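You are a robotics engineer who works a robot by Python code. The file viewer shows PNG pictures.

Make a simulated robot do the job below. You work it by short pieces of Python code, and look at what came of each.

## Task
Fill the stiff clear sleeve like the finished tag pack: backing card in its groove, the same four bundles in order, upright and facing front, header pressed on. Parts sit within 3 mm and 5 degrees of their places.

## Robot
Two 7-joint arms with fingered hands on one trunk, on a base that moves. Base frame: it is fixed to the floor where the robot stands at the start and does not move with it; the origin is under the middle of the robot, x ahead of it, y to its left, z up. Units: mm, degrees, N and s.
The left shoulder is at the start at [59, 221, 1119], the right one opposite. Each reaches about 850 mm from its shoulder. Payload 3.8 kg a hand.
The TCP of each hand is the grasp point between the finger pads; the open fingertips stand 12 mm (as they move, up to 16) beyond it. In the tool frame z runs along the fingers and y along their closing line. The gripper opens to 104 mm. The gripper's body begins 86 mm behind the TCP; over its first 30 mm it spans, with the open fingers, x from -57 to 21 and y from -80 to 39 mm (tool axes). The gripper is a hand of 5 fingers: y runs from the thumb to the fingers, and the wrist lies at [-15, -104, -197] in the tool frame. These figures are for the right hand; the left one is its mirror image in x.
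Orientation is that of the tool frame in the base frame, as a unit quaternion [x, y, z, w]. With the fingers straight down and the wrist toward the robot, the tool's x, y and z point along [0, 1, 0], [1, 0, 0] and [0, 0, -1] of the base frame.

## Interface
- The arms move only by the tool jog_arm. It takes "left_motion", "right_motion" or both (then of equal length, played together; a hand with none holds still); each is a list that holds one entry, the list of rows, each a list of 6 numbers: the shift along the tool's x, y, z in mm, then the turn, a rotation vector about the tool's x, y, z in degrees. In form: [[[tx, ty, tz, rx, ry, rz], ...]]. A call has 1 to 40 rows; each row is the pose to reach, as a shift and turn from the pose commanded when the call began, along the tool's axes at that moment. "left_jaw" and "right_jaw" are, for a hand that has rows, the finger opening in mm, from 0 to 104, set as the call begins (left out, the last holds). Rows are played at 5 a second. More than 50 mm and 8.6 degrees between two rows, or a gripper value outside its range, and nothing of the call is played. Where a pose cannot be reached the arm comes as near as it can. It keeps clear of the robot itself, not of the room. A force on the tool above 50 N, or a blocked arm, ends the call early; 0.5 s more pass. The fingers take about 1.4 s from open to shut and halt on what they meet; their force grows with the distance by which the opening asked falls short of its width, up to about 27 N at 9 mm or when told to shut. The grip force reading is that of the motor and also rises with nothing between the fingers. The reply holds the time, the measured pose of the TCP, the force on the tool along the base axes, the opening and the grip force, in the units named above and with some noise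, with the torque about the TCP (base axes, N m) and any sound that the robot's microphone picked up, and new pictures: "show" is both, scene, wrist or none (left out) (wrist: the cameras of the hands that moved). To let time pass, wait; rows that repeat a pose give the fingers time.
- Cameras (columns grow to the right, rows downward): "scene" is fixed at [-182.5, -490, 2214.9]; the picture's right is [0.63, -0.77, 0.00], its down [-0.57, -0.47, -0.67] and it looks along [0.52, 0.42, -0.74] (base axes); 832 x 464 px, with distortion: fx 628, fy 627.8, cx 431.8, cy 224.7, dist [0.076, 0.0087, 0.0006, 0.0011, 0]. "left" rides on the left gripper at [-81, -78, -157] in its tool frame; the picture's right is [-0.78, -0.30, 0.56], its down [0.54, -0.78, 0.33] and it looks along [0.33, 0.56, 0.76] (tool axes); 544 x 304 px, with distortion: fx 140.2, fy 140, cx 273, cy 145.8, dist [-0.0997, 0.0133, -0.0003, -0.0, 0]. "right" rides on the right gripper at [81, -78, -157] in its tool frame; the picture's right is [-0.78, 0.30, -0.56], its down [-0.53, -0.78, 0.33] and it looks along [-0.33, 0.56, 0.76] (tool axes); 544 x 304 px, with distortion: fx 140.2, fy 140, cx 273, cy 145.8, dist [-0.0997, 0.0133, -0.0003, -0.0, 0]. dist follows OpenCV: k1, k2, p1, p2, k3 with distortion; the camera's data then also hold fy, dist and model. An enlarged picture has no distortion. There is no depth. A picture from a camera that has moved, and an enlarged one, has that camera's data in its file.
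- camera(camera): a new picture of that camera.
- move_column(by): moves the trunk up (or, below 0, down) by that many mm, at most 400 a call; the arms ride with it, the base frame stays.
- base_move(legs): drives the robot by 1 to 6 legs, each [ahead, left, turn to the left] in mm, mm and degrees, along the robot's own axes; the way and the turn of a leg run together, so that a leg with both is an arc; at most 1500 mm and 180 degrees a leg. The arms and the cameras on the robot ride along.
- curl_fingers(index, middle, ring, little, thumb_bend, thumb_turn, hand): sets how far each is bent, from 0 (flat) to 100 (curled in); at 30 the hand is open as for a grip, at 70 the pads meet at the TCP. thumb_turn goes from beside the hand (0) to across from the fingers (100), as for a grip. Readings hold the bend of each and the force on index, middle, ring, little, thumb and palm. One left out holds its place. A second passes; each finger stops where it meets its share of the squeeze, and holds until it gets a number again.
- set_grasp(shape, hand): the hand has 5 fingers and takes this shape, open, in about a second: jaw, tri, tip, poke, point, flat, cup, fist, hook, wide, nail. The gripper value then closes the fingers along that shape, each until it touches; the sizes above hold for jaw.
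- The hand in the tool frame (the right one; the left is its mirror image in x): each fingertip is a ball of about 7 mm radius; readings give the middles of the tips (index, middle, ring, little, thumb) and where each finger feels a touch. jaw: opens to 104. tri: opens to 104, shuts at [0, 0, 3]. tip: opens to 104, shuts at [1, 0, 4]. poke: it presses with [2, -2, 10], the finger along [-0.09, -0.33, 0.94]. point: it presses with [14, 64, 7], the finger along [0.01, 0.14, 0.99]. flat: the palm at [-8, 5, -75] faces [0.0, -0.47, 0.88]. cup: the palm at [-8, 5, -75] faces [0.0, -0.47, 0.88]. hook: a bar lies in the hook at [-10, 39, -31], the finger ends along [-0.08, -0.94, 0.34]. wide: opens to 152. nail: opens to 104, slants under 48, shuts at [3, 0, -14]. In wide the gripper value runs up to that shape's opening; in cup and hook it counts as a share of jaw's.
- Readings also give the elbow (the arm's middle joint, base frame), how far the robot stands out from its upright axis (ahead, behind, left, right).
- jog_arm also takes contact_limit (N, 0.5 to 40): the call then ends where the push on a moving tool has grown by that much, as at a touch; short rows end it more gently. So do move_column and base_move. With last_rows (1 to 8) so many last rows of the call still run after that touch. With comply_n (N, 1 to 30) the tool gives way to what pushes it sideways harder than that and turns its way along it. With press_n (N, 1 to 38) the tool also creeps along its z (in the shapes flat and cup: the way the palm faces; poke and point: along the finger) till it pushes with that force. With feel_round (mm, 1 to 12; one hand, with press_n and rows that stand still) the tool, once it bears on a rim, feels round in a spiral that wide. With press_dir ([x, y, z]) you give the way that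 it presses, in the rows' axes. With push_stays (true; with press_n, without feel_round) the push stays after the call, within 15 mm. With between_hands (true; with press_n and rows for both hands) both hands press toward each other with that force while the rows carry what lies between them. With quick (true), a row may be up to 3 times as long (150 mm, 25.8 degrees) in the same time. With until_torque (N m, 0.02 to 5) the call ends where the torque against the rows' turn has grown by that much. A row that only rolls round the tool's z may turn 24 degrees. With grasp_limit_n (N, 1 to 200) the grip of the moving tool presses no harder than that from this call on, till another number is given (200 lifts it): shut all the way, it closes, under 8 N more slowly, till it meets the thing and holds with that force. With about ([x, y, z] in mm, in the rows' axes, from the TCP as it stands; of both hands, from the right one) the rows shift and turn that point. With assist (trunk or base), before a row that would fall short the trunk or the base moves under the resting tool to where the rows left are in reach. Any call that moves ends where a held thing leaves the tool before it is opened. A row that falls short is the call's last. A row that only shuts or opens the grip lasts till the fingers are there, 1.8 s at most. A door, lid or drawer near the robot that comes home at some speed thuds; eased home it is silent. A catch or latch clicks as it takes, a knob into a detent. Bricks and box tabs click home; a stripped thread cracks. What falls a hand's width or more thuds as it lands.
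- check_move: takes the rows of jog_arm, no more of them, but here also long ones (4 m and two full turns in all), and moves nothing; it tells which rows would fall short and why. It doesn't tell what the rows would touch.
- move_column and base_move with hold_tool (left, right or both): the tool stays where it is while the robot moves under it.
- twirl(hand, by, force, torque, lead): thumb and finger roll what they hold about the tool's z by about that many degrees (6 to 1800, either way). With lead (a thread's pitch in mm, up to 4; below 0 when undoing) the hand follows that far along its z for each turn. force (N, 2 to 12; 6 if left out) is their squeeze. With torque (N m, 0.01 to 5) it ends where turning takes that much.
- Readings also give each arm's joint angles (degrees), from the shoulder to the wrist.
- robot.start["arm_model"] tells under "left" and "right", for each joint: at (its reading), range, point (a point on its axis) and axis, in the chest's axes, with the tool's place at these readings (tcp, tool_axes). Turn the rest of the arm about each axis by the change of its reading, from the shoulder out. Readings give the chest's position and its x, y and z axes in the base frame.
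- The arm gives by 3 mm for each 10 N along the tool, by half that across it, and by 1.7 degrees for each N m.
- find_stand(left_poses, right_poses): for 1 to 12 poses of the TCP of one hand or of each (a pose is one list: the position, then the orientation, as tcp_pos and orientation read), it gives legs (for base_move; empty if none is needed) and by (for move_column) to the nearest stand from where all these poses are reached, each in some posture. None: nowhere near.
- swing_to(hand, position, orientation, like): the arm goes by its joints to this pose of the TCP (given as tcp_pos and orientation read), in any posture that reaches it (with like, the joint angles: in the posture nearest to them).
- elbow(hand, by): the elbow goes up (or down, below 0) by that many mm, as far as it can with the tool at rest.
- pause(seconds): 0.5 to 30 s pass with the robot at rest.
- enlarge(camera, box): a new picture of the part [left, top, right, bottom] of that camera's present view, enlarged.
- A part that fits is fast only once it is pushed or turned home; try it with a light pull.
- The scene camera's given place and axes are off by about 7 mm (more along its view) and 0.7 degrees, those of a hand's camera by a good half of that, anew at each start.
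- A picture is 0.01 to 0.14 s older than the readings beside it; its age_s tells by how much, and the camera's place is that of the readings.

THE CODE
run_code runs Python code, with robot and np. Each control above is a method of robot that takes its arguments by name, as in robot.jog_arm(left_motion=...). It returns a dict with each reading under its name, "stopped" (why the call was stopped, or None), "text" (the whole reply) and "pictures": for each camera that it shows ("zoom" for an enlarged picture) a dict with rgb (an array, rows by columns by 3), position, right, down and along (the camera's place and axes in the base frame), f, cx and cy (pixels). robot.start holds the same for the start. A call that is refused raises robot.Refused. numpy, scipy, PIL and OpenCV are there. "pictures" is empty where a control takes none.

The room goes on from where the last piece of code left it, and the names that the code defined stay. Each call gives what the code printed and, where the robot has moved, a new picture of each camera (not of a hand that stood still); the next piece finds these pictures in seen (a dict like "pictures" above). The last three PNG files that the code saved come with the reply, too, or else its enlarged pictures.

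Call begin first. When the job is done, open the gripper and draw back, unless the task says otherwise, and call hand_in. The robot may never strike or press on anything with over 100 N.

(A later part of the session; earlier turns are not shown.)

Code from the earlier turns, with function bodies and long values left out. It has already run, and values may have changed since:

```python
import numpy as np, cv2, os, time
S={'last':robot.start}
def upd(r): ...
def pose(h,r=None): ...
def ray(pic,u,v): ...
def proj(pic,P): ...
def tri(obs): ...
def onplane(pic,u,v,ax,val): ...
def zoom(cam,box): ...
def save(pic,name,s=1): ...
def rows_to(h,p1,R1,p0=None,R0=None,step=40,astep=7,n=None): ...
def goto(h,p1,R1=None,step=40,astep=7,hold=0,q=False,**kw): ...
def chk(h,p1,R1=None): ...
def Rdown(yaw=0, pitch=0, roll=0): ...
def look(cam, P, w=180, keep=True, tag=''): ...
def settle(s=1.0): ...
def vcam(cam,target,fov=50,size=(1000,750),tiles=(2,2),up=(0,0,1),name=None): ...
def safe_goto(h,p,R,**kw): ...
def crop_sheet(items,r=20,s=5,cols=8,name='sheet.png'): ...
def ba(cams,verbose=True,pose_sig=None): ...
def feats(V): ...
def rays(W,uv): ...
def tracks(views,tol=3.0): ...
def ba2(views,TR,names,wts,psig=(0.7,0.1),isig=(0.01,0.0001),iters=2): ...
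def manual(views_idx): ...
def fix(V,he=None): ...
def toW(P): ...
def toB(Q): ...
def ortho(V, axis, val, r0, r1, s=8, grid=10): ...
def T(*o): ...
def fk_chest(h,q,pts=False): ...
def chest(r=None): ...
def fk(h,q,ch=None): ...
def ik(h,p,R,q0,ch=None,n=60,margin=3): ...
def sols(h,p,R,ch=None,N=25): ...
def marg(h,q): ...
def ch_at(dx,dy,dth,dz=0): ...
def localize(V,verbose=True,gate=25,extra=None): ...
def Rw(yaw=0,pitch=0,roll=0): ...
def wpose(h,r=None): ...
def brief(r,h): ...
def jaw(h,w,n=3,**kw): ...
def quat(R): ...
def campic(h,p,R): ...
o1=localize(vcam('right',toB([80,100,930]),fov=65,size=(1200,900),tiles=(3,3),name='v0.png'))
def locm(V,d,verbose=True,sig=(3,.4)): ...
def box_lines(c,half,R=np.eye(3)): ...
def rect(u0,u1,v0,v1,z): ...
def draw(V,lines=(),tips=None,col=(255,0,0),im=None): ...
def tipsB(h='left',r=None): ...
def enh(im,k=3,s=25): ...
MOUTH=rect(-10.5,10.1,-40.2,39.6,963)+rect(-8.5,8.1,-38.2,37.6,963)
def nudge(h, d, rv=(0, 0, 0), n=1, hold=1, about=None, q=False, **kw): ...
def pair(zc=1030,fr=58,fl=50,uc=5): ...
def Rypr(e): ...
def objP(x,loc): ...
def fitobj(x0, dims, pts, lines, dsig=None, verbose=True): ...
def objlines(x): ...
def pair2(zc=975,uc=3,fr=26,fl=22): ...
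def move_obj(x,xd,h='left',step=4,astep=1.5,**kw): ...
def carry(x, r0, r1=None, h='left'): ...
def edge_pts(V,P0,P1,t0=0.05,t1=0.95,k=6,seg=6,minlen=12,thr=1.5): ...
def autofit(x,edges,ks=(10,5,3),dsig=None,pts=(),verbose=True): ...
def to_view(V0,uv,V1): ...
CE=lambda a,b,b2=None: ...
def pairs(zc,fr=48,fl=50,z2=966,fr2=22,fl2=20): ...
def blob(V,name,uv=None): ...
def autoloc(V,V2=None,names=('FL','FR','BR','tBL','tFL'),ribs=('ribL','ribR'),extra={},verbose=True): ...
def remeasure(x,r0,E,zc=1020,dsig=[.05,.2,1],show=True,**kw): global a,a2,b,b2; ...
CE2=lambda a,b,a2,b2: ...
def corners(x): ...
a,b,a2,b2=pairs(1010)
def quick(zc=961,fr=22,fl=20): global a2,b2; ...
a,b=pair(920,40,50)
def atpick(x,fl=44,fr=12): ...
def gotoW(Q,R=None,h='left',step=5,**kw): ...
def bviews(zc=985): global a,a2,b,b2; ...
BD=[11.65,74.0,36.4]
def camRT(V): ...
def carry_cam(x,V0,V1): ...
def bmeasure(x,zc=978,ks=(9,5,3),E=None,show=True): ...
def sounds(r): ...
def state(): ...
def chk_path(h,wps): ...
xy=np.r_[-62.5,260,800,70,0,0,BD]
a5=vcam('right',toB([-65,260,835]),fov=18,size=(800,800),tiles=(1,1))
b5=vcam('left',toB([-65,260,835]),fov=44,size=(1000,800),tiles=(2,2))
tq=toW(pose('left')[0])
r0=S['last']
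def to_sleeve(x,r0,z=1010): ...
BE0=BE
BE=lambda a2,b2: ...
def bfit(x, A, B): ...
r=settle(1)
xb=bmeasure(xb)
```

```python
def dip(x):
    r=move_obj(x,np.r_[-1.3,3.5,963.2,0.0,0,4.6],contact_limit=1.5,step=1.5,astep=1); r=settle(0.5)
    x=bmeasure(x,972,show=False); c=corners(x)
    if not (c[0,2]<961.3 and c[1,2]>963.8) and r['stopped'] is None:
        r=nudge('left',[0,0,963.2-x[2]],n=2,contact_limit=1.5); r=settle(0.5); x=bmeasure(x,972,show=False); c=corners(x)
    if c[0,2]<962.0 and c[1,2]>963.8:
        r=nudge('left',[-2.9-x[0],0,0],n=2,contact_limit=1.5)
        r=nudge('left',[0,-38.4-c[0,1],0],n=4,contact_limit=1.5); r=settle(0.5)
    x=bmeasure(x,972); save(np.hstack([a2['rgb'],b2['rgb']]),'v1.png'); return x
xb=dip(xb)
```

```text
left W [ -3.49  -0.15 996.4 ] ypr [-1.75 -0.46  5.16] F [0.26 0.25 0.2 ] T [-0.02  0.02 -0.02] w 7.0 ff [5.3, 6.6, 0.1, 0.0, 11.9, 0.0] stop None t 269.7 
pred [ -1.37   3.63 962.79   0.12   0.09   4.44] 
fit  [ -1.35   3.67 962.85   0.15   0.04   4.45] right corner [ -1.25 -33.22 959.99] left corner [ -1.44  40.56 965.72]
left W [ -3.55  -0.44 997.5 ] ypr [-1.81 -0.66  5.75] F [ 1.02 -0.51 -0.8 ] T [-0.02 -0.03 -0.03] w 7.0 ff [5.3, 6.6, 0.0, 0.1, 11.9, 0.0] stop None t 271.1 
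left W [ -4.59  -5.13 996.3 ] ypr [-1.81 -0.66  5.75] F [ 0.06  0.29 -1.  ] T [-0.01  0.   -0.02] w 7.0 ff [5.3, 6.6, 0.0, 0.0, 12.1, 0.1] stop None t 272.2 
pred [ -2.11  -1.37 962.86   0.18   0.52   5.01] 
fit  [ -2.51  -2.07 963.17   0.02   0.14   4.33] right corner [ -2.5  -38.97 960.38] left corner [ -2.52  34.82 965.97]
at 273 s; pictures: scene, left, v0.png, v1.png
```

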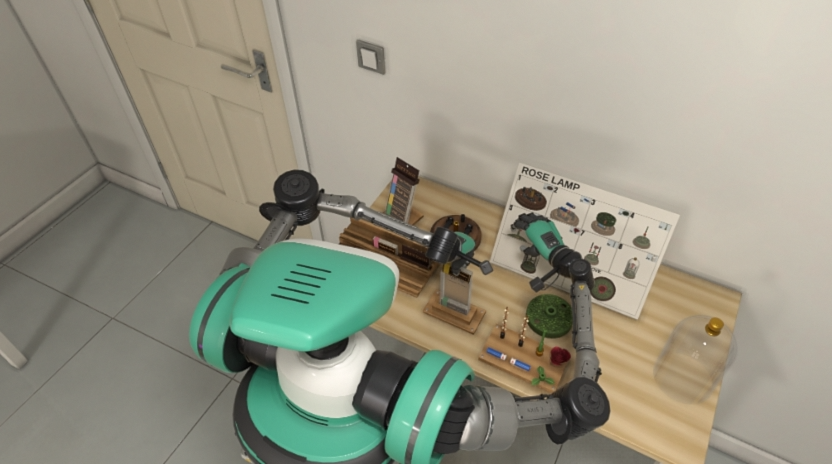

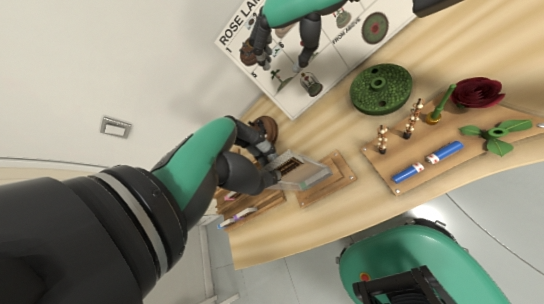

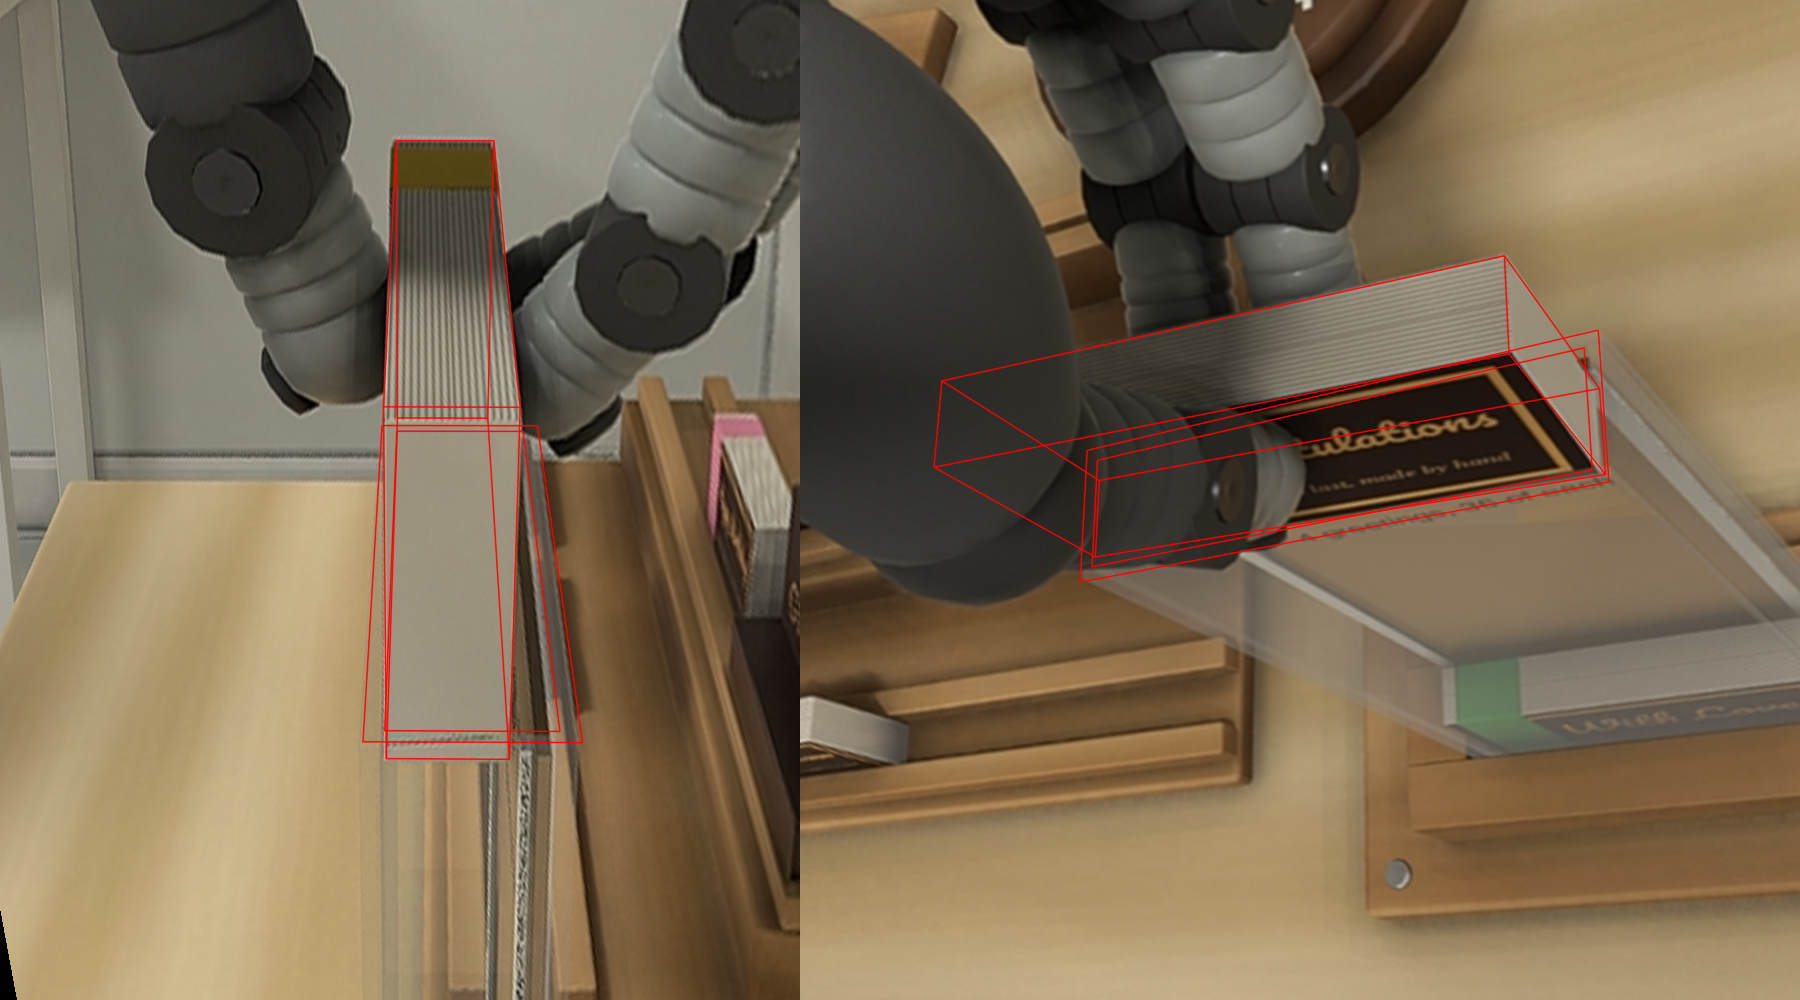

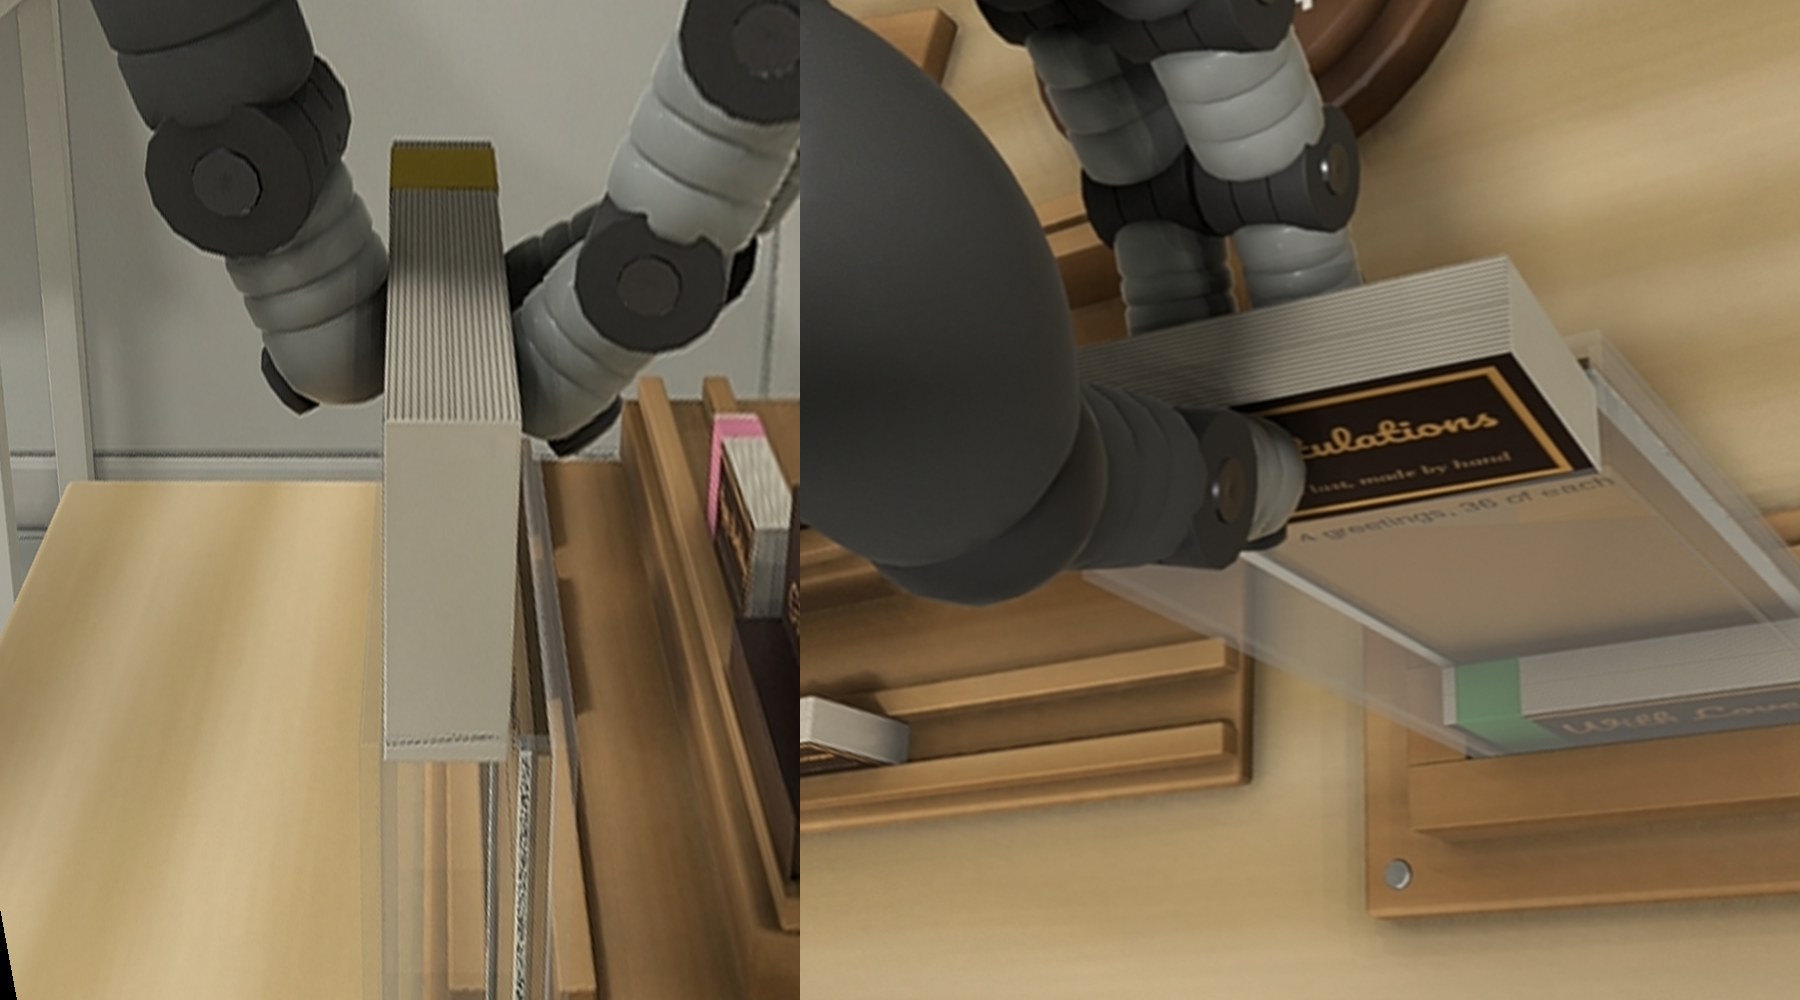

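```python
def sink(x):
    c=corners(x); tq=toW(pose('left')[0])
    r=nudge('left',[0,0.5,-3.5],rv=[-2.5,0,0],about=c[0]-tq,n=6,contact_limit=1.5); st=r['stopped']; r=settle(0.5); brief(r,'left')
    x=bmeasure(x,968,show=False); c=corners(x)
    if st is None and c[1,2]<960.5:
        tq=toW(pose('left')[0])
        r=move_obj(x,np.r_[-2.2,-0.4,x[2]-(tq[2]-978.3),0,0,0],contact_limit=1.5,step=1.5,astep=0.5); r=settle(0.5); brief(r,'left')
    x=bmeasure(x,962,show=False); save(np.hstack([draw(a2,MOUTH),draw(b2,MOUTH)]),'v1.png'); return x
xb=sink(xb)
```

```text
left W [ -4.12  -4.3  991.8 ] ypr [-1.6  -0.21  3.27] F [0.53 0.61 0.  ] T [-0.   -0.01 -0.04] w 6.1 ff [4.6, 6.1, 0.0, 0.1, 10.8, 0.0] stop None t 274.6 
left W [ -4.14  -4.4  991.9 ] ypr [-1.6  -0.21  3.27] F [0.03 0.55 0.03] T [ 0.02 -0.01  0.  ] w 6.0 ff [4.8, 6.0, 0.1, 0.1, 10.9, 0.1] stop None t 275.1 
pred [ -2.79  -2.12 958.4    0.05  -0.41   1.79] 
fit  [ -1.61  -0.98 957.5   -0.29  -1.99   3.24] right corner [ -1.73 -37.92 955.42] left corner [ -1.5   35.95 959.59]
left W [ -4.   -2.7 977.4] ypr [-1.86 -2.45 -0.12] F [ 0.18  0.37 -0.4 ] T [ 0.03 -0.03  0.02] w 6.0 ff [4.9, 6.1, 0.1, 0.0, 10.9, 0.1] stop None t 277.7 
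left W [ -4.08  -2.58 977.4 ] ypr [-1.86 -2.45 -0.12] F [-0.04 -0.48 -0.01] T [ 0.01 -0.   -0.03] w 6.0 ff [5.1, 5.9, 0.0, 0.1, 11.0, 0.1] stop None t 278.2 
pred [ -2.25  -0.71 943.98  -0.25   0.31   0.03] 
fit  [ -2.58  -1.   944.3   -0.38   0.43  -0.37] right corner [ -2.82 -37.99 944.54] left corner [ -2.33  36.   944.06]
at 278 s; pictures: scene, left, v1.png
```

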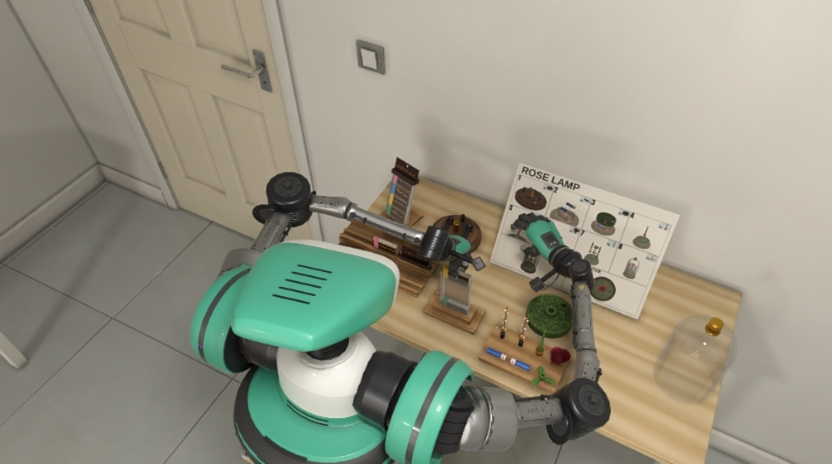

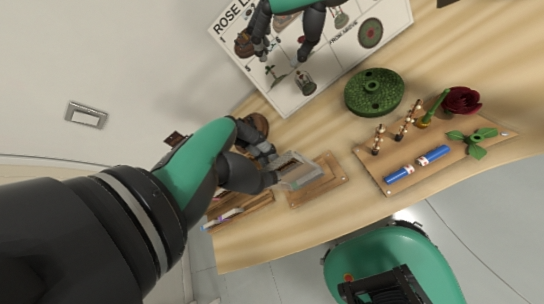

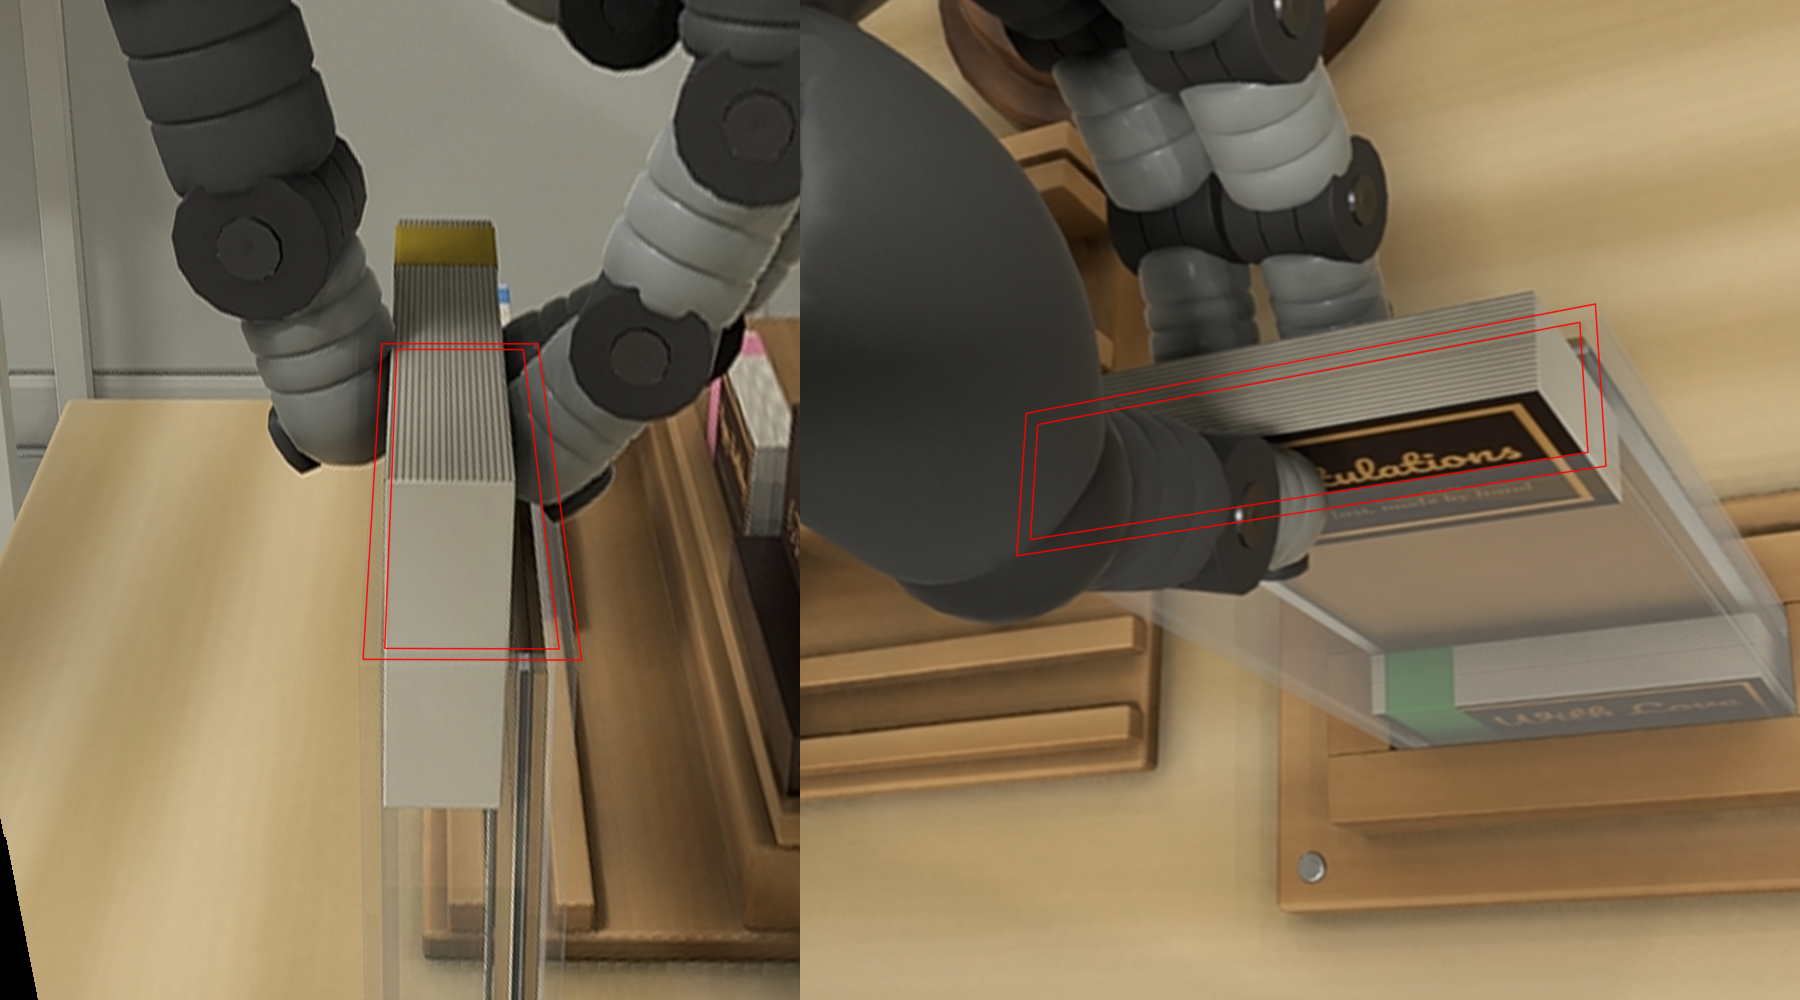

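```python
def release():
    r=jaw('left',19,n=6); brief(r,'left')
    r=nudge('left',[0,0,42],n=5); r=settle(1); print(sounds(r))
    a6,s6=state(); save(np.hstack([a6['rgb'],s6['rgb']]),'v1.png')
release()
r=safe_goto('left',toB([14.8,200,1015]),Rw(),left_jaw=30,step=30)
r=safe_goto('left',toB([14.8,351.5,950]),Rw(),step=30)
r=gotoW([14.8,351.5,870],Rw(),step=20); r=settle(1); brief(r,'left'); print(r['left_joint angles'])
xu=np.r_[14.8,351.5,843-36.4,0,0,0,BD]
a5,b5=atpick(xu)
```

```text
left W [ -4.19  -2.66 977.5 ] ypr [-1.86 -2.45 -0.12] F [ 0.04 -0.06 -0.13] T [0.03 0.   0.02] w 19.2 ff [0.0, 0.0, 0.1, 0.0, 0.0, 0.0] stop None t 280.4 {'heard': 'thud'}
left W [  -3.8    -1.72 1021.3 ] ypr [-1.7  -2.45 -0.12] F [-0.94  0.39  0.4 ] T [-0.04 -0.02  0.  ] w 19.2 ff [0.0, 0.0, 0.0, 0.0, 0.1, 0.1] stop None t 281.7 
[]
left W [  14.93  200.86 1015.6 ] ypr [ 0.1   0.07 -0.09] F [ 0.74 -0.35 -1.4 ] T [-0.01 -0.02  0.03] w 29.9 ff [0.1, 0.0, 0.0, 0.1, 0.0, 0.0] stop None t 284.7 
left W [ 13.23 350.93 949.9 ] ypr [ 0.1   0.07 -0.09] F [-0.2  -0.47 -0.1 ] T [ 0.02 -0.02 -0.01] w 29.9 ff [0.0, 0.1, 0.1, 0.1, 0.0, 0.0] stop None t 287.0 
left W [ 16.55 352.71 869.9 ] ypr [ 0.1   0.06 -0.25] F [-0.33  0.37  0.  ] T [-0.04 -0.02  0.  ] w 29.9 ff [0.0, 0.0, 0.0, 0.1, 0.1, 0.1] stop None t 288.3 
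left W [ 16.41 353.04 870.2 ] ypr [ 0.1   0.07 -0.09] F [0.12 0.01 0.1 ] T [-0.   -0.02 -0.03] w 29.9 ff [0.0, 0.0, 0.1, 0.0, 0.0, 0.0] stop None t 289.3 
[87.7, 75.3, -104.6, 113.5, 46.4, -45.9, 58.4]
[[ 38.53 344.18 866.84]
 [ 38.4  360.77 866.02]
 [ -6.68 352.5  867.27]]
at 289 s; pictures: scene, left, v1.png, v0.png
```

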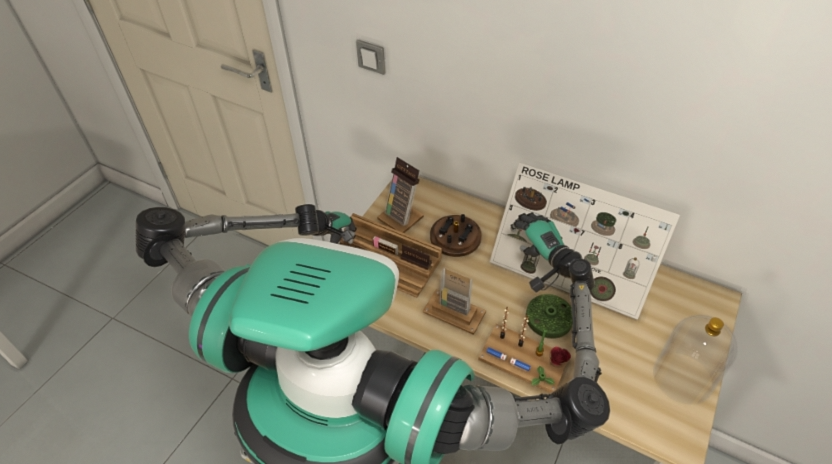

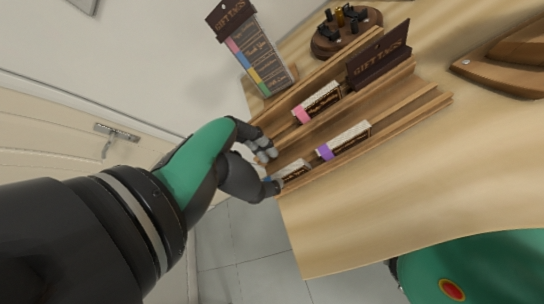

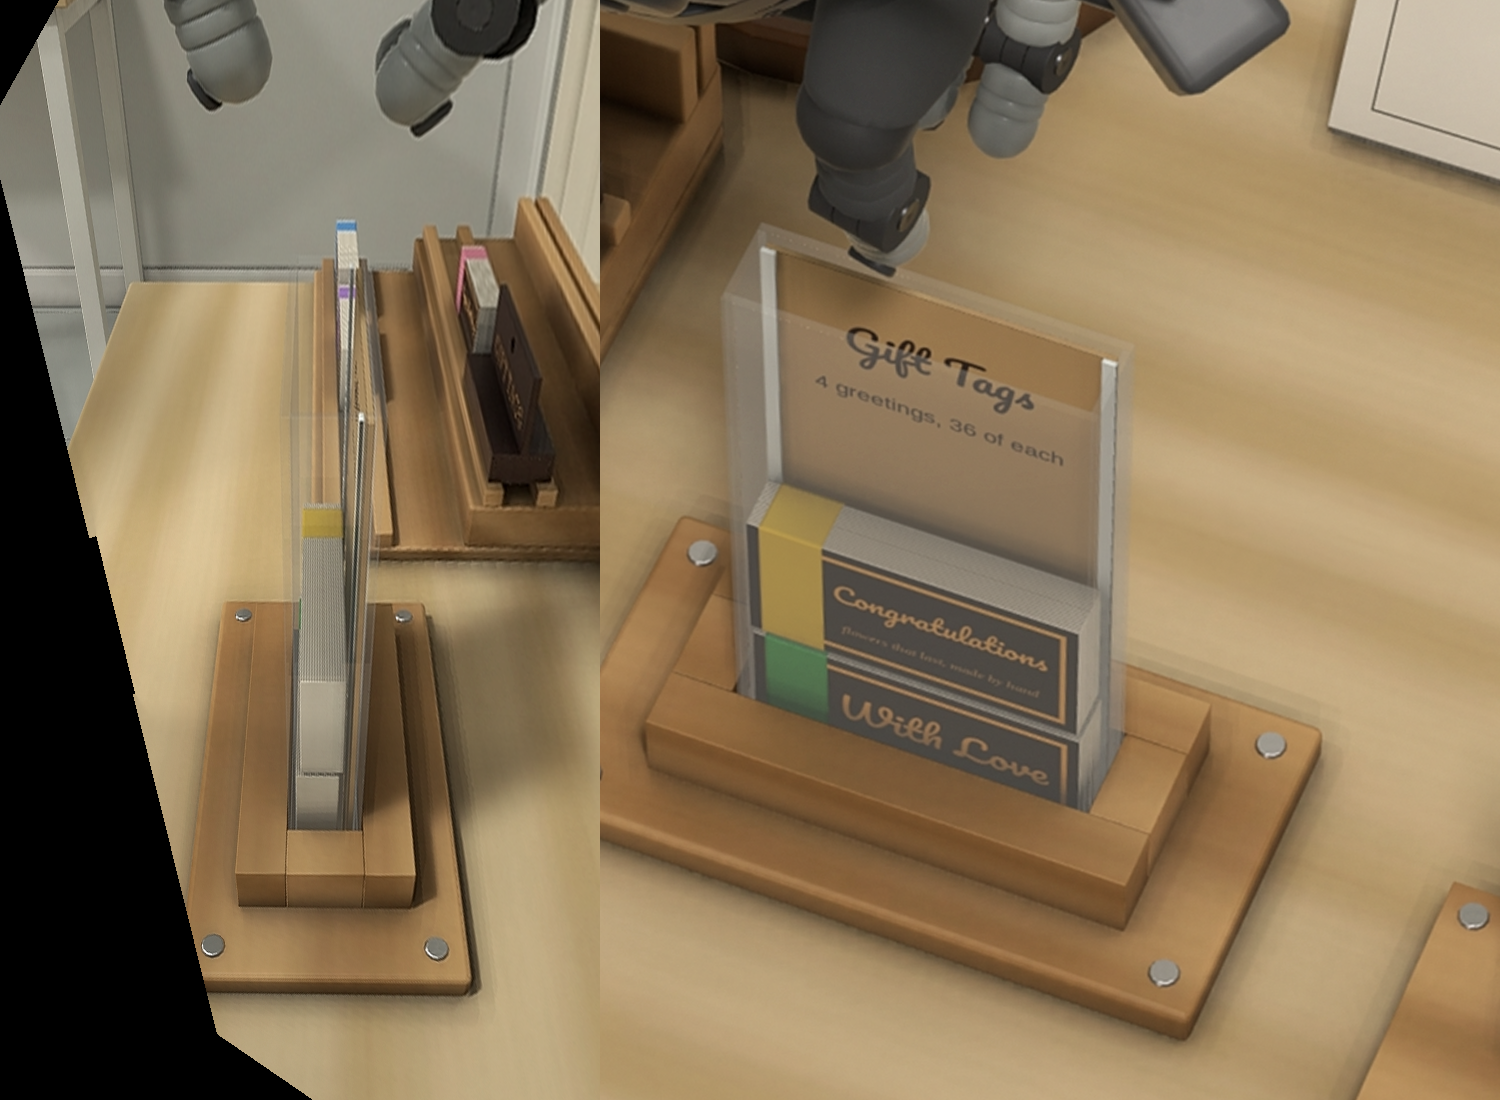

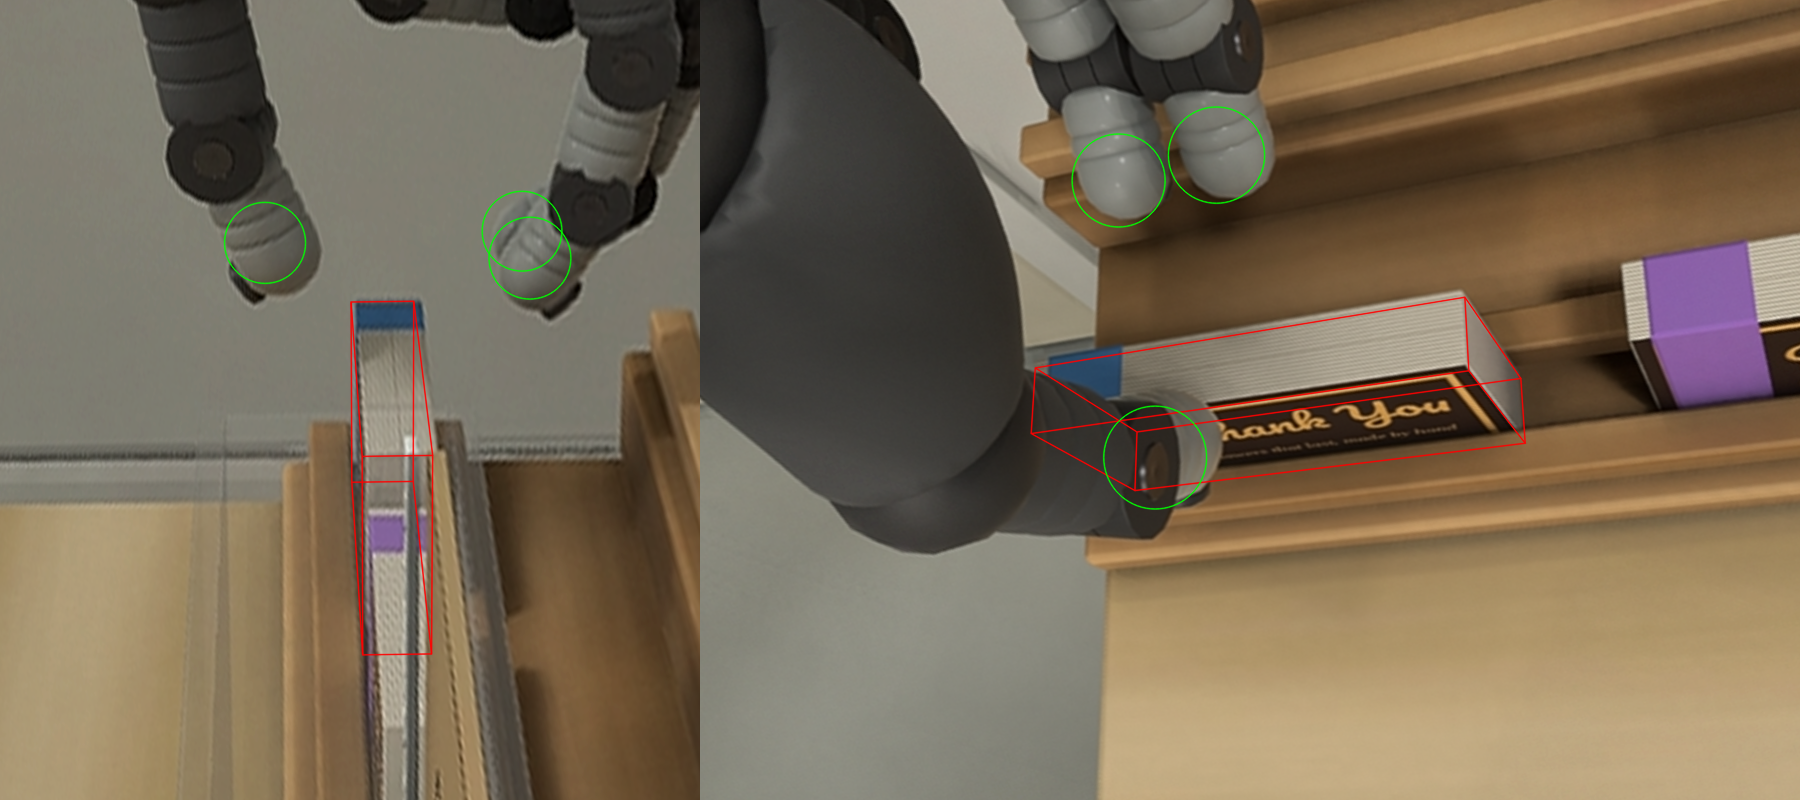

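```python
def pick(x):
    zt=x[2]+32
    r=gotoW([x[0],x[1],zt],Rw(),contact_limit=3); r=settle(0.5); brief(r,'left')
    tq=toW(pose('left')[0]); d=np.array([x[0],x[1],zt])-tq
    if abs(d).max()>1.3: r=nudge('left',d)
    r=jaw('left',0,n=8,grasp_limit_n=12); r=settle(0.5); brief(r,'left'); print(r['left_fingertips'],r['left_touch'])
    r0=S['last']; assert r['left_finger forces'][4]>5
    r=nudge('left',[0,0,30],n=6,contact_limit=4); assert r['stopped'] is None
    r=safe_goto('left',toB([x[0]*0.7,x[1]-20,1022]),Rw(0),step=25)
    return to_sleeve(x,r0)
xb=pick(xu)
```

```text
left W [ 14.02 349.75 837.1 ] ypr [-0.15 -0.07  0.09] F [ 0.47 -0.2   0.6 ] T [0. 0. 0.] w 29.9 ff [0.1, 0.1, 0.0, 0.0, 0.0, 0.1] stop None t 291.1 
left W [ 14.   349.65 837.2 ] ypr [-0.15 -0.    0.  ] F [ 0.36  0.02 -0.12] T [ 0.02 -0.    0.  ] w 29.9 ff [0.0, 0.0, 0.1, 0.0, 0.1, 0.0] stop None t 291.6 
left W [ 15.41 351.61 839.6 ] ypr [-0.15 -0.    0.  ] F [ 0.84  0.65 -0.2 ] T [-0.02  0.01 -0.02] w 29.9 ff [0.0, 0.0, 0.0, 0.1, 0.1, 0.0] stop None t 292.1 
left W [ 15.49 351.5  839.6 ] ypr [-0.15 -0.    0.  ] F [ 0.31 -0.01 -0.29] T [0.01 0.03 0.04] w 7.5 ff [6.0, 5.8, 0.0, 0.1, 11.5, 0.0] stop None t 295.4 
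[[-9.0, 9.0, 4.1], [7.7, 8.6, 3.7], [25.4, -4.2, -65.7], [36.4, -4.9, -71.2], [-0.3, -13.0, 1.5]] [[-9.3, 4.5, 4.6], [8.0, 5.5, 4.3], None, None, [0.2, -7.4, 2.9]]
left W [ 15.17 349.93 870.5 ] ypr [0.1  0.02 0.16] F [-0.78 -0.35  0.3 ] T [-0.01 -0.01  0.01] w 7.5 ff [5.8, 6.0, 0.0, 0.1, 11.7, 0.0] stop None t 297.0 
left W [  10.93  332.83 1021.3 ] ypr [-0.23 -0.06  0.25] F [-0.9  -0.43  0.3 ] T [-0.02 -0.04 -0.01] w 5.8 ff [5.7, 5.8, 0.1, 0.1, 11.5, 0.0] stop None t 298.8 
left W [   0.1     0.97 1025.6 ] ypr [ 0.01  0.06 -0.25] F [ 0.84  0.14 -0.3 ] T [-0.01  0.01  0.01] w 6.2 ff [5.9, 5.7, 0.1, 0.0, 11.6, 0.0] stop None t 302.2 
left W [   0.2     0.95 1009.1 ] ypr [-0.07 -0.06  0.25] F [-0.1   0.02 -0.2 ] T [ 0.02 -0.02  0.  ] w 6.2 ff [5.9, 5.7, 0.0, 0.0, 11.6, 0.0] stop None t 303.4 
left W [   0.2     0.95 1009.4 ] ypr [-0.07 -0.06  0.25] F [-0.21  0.03 -0.12] T [ 0.03 -0.01 -0.02] w 6.3 ff [5.6, 5.9, 0.0, 0.1, 11.4, 0.1] stop None t 304.9 
[[-9.0, 9.0, 4.1], [7.7, 8.6, 3.7], [25.4, -4.2, -65.7], [36.4, -4.9, -71.2], [-0.1, -12.1, 3.5]] [[-9.4, 5.0, 4.4], [8.3, 4.9, 4.2], None, None, [0.2, -6.4, 3.4]]
[ -0.52   1.1  976.4    0.09   0.06   0.25  11.65  74.    36.4 ]
locm left dP(W) [ 0.16  0.39 -0.41] dR(W) [0.02 0.06 0.02] {'FL': [0.0, 0.3], 'FR': [-1.1, -0.6], 'BR': [0.8, 0.3], 'tBL': [0.1, -0.1]}
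at 305 s; pictures: scene, left, v0.png, v1.png
```

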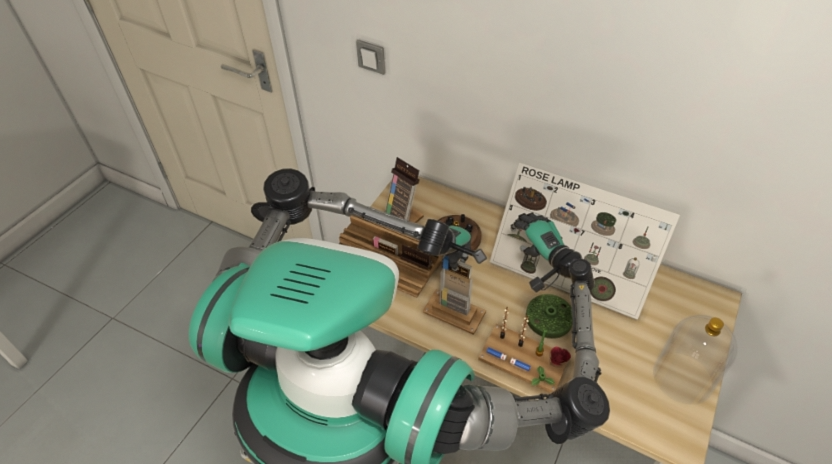

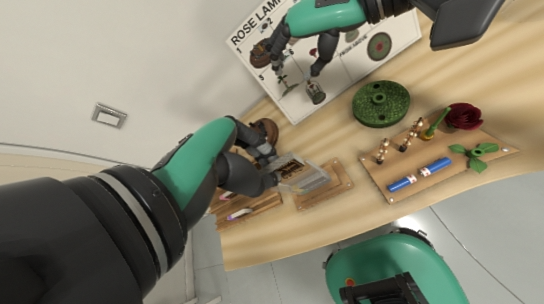

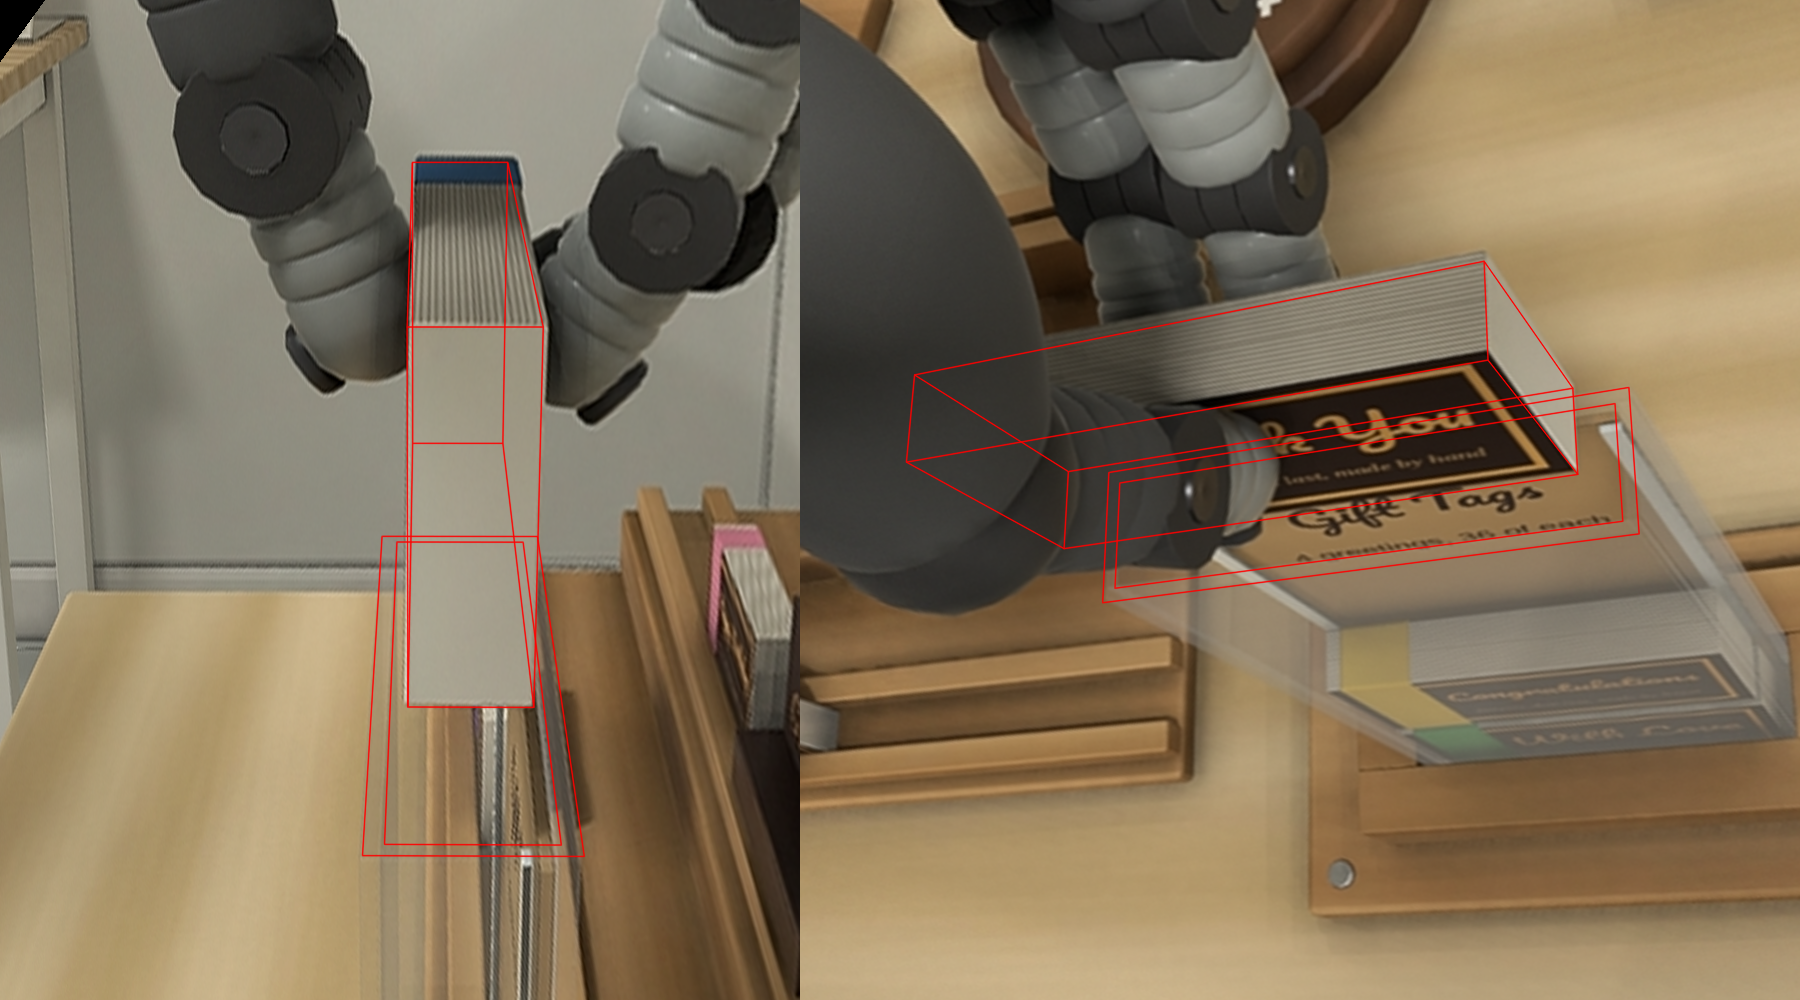

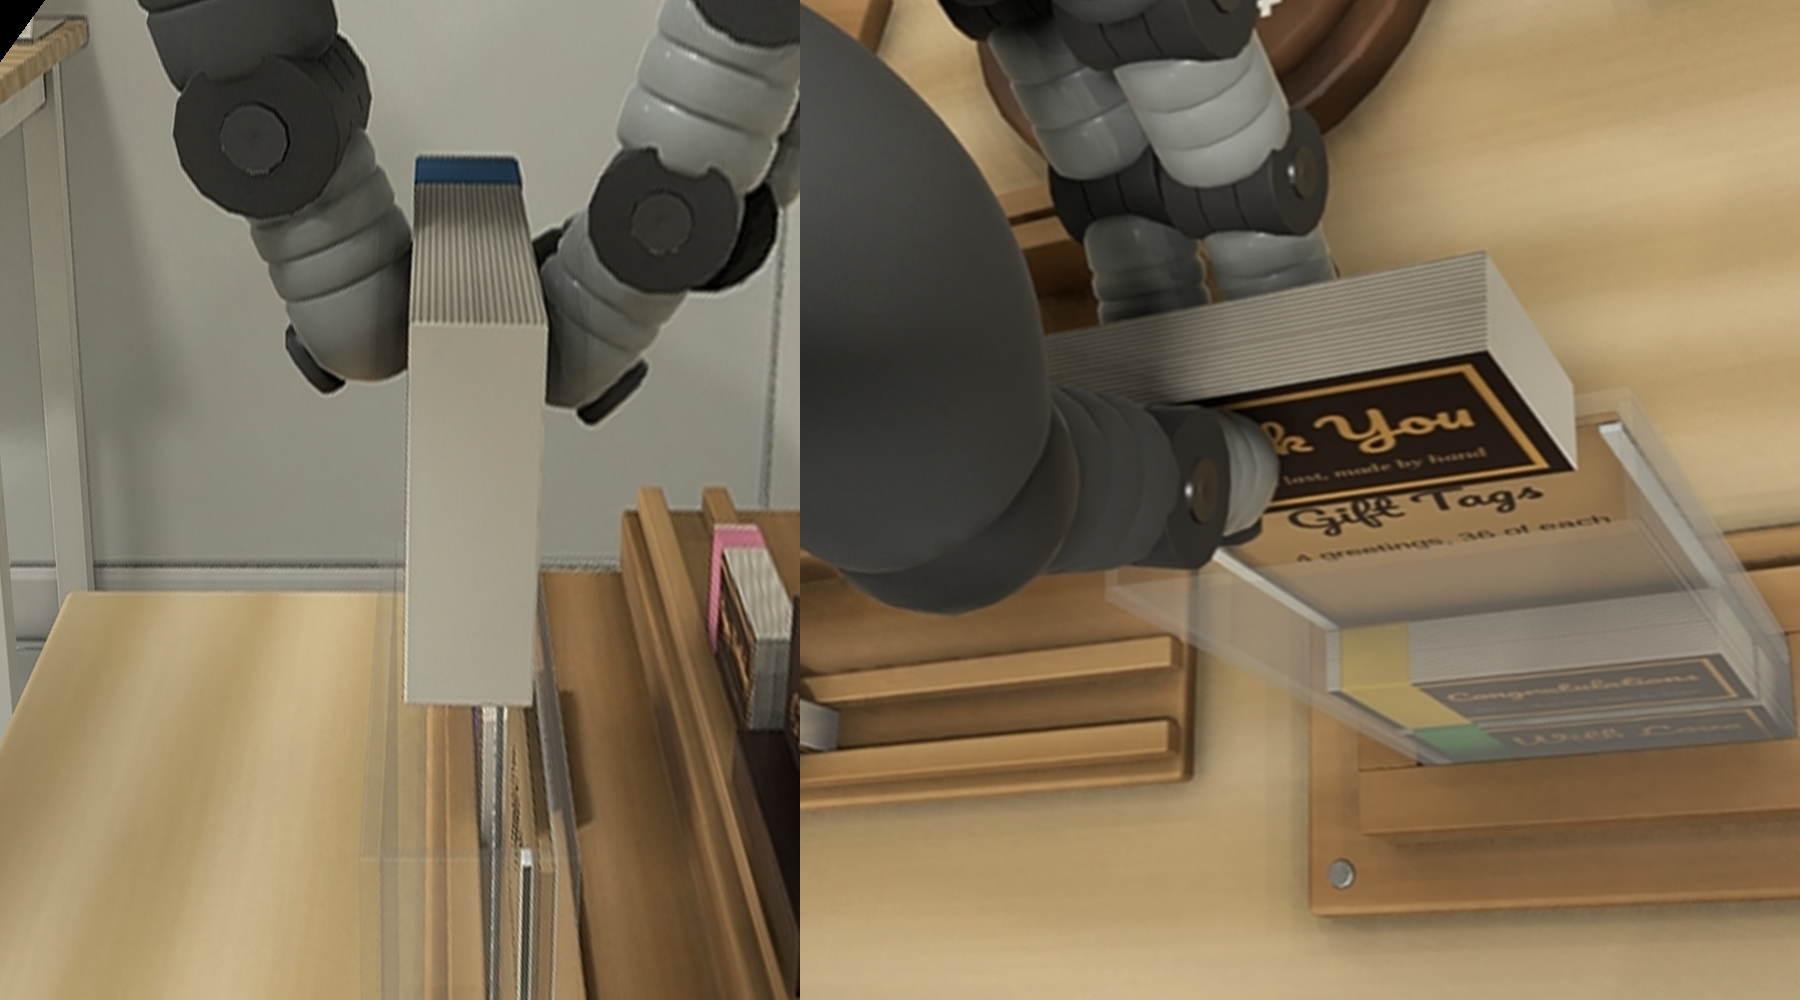

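```python
xb=bfit(xb,[(410,323),(547,325),(405,703),(532,705),(466,156)],[(685,251),(688,350),(777,470)])
r=move_obj(xb,np.r_[-1.3,3.5,968.5,0,0,4.5],contact_limit=2,step=3,astep=1); r=settle(1); brief(r,'left')
xb=bmeasure(xb,show=False)
if abs(xb[3])<1.2 and abs(xb[0]+1.3)<2: xb=dip(xb)
```

```text
[ -0.15   0.66 977.12  -0.78   0.73   0.5   11.64  74.    36.45]
left W [  -2.68    0.81 1001.7 ] ypr [0.41 0.65 3.93] F [ 0.55 -0.31 -0.4 ] T [-0.01 -0.03 -0.01] w 6.3 ff [5.5, 5.8, 0.0, 0.0, 11.4, 0.0] stop None t 306.4 
left W [  -2.66    0.91 1001.6 ] ypr [0.41 0.65 3.93] F [-0.    0.13 -0.46] T [ 0.01 -0.02  0.  ] w 6.3 ff [5.6, 5.9, 0.1, 0.0, 11.4, 0.0] stop None t 307.4 
pred [ -2.09   2.84 969.02  -0.28  -0.03   4.17] 
fit  [ -1.92   2.89 968.61  -0.1   -0.12   3.81] right corner [ -1.98 -34.02 966.15] left corner [ -1.85  39.81 971.07]
left W [ -1.43  -0.56 995.9 ] ypr [1.05 0.63 5.07] F [ 1.    0.41 -0.4 ] T [0.02 0.05 0.  ] w 6.3 ff [5.5, 6.0, 0.0, 0.1, 11.3, 0.0] stop None t 308.7 
pred [ -1.51   3.67 962.88   0.44  -0.15   4.96] 
fit  [ -1.54   3.84 963.17   0.69  -0.06   5.14] right corner [ -1.1  -33.01 959.86] left corner [ -1.99  40.68 966.49]
left W [ -3.8    1.34 996.2 ] ypr [0.73 0.69 4.98] F [ 0.14  0.18 -0.6 ] T [-0.02  0.02  0.01] w 6.3 ff [5.6, 5.9, 0.0, 0.0, 11.4, 0.0] stop None t 309.9 
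left W [ -3.31  -5.38 996.1 ] ypr [0.98 0.63 5.07] F [ 0.02 -0.41  0.3 ] T [-0.04  0.03 -0.02] w 6.3 ff [5.5, 5.9, 0.0, 0.0, 11.4, 0.0] stop None t 311.1 
pred [ -2.67  -1.28 963.35   0.68   0.13   5.06] 
fit  [ -2.82  -1.74 963.11   0.35  -0.13   4.65] right corner [ -2.59 -38.61 960.11] left corner [ -3.05  35.13 966.12]
at 312 s; pictures: scene, left, v0.png, v1.png
```

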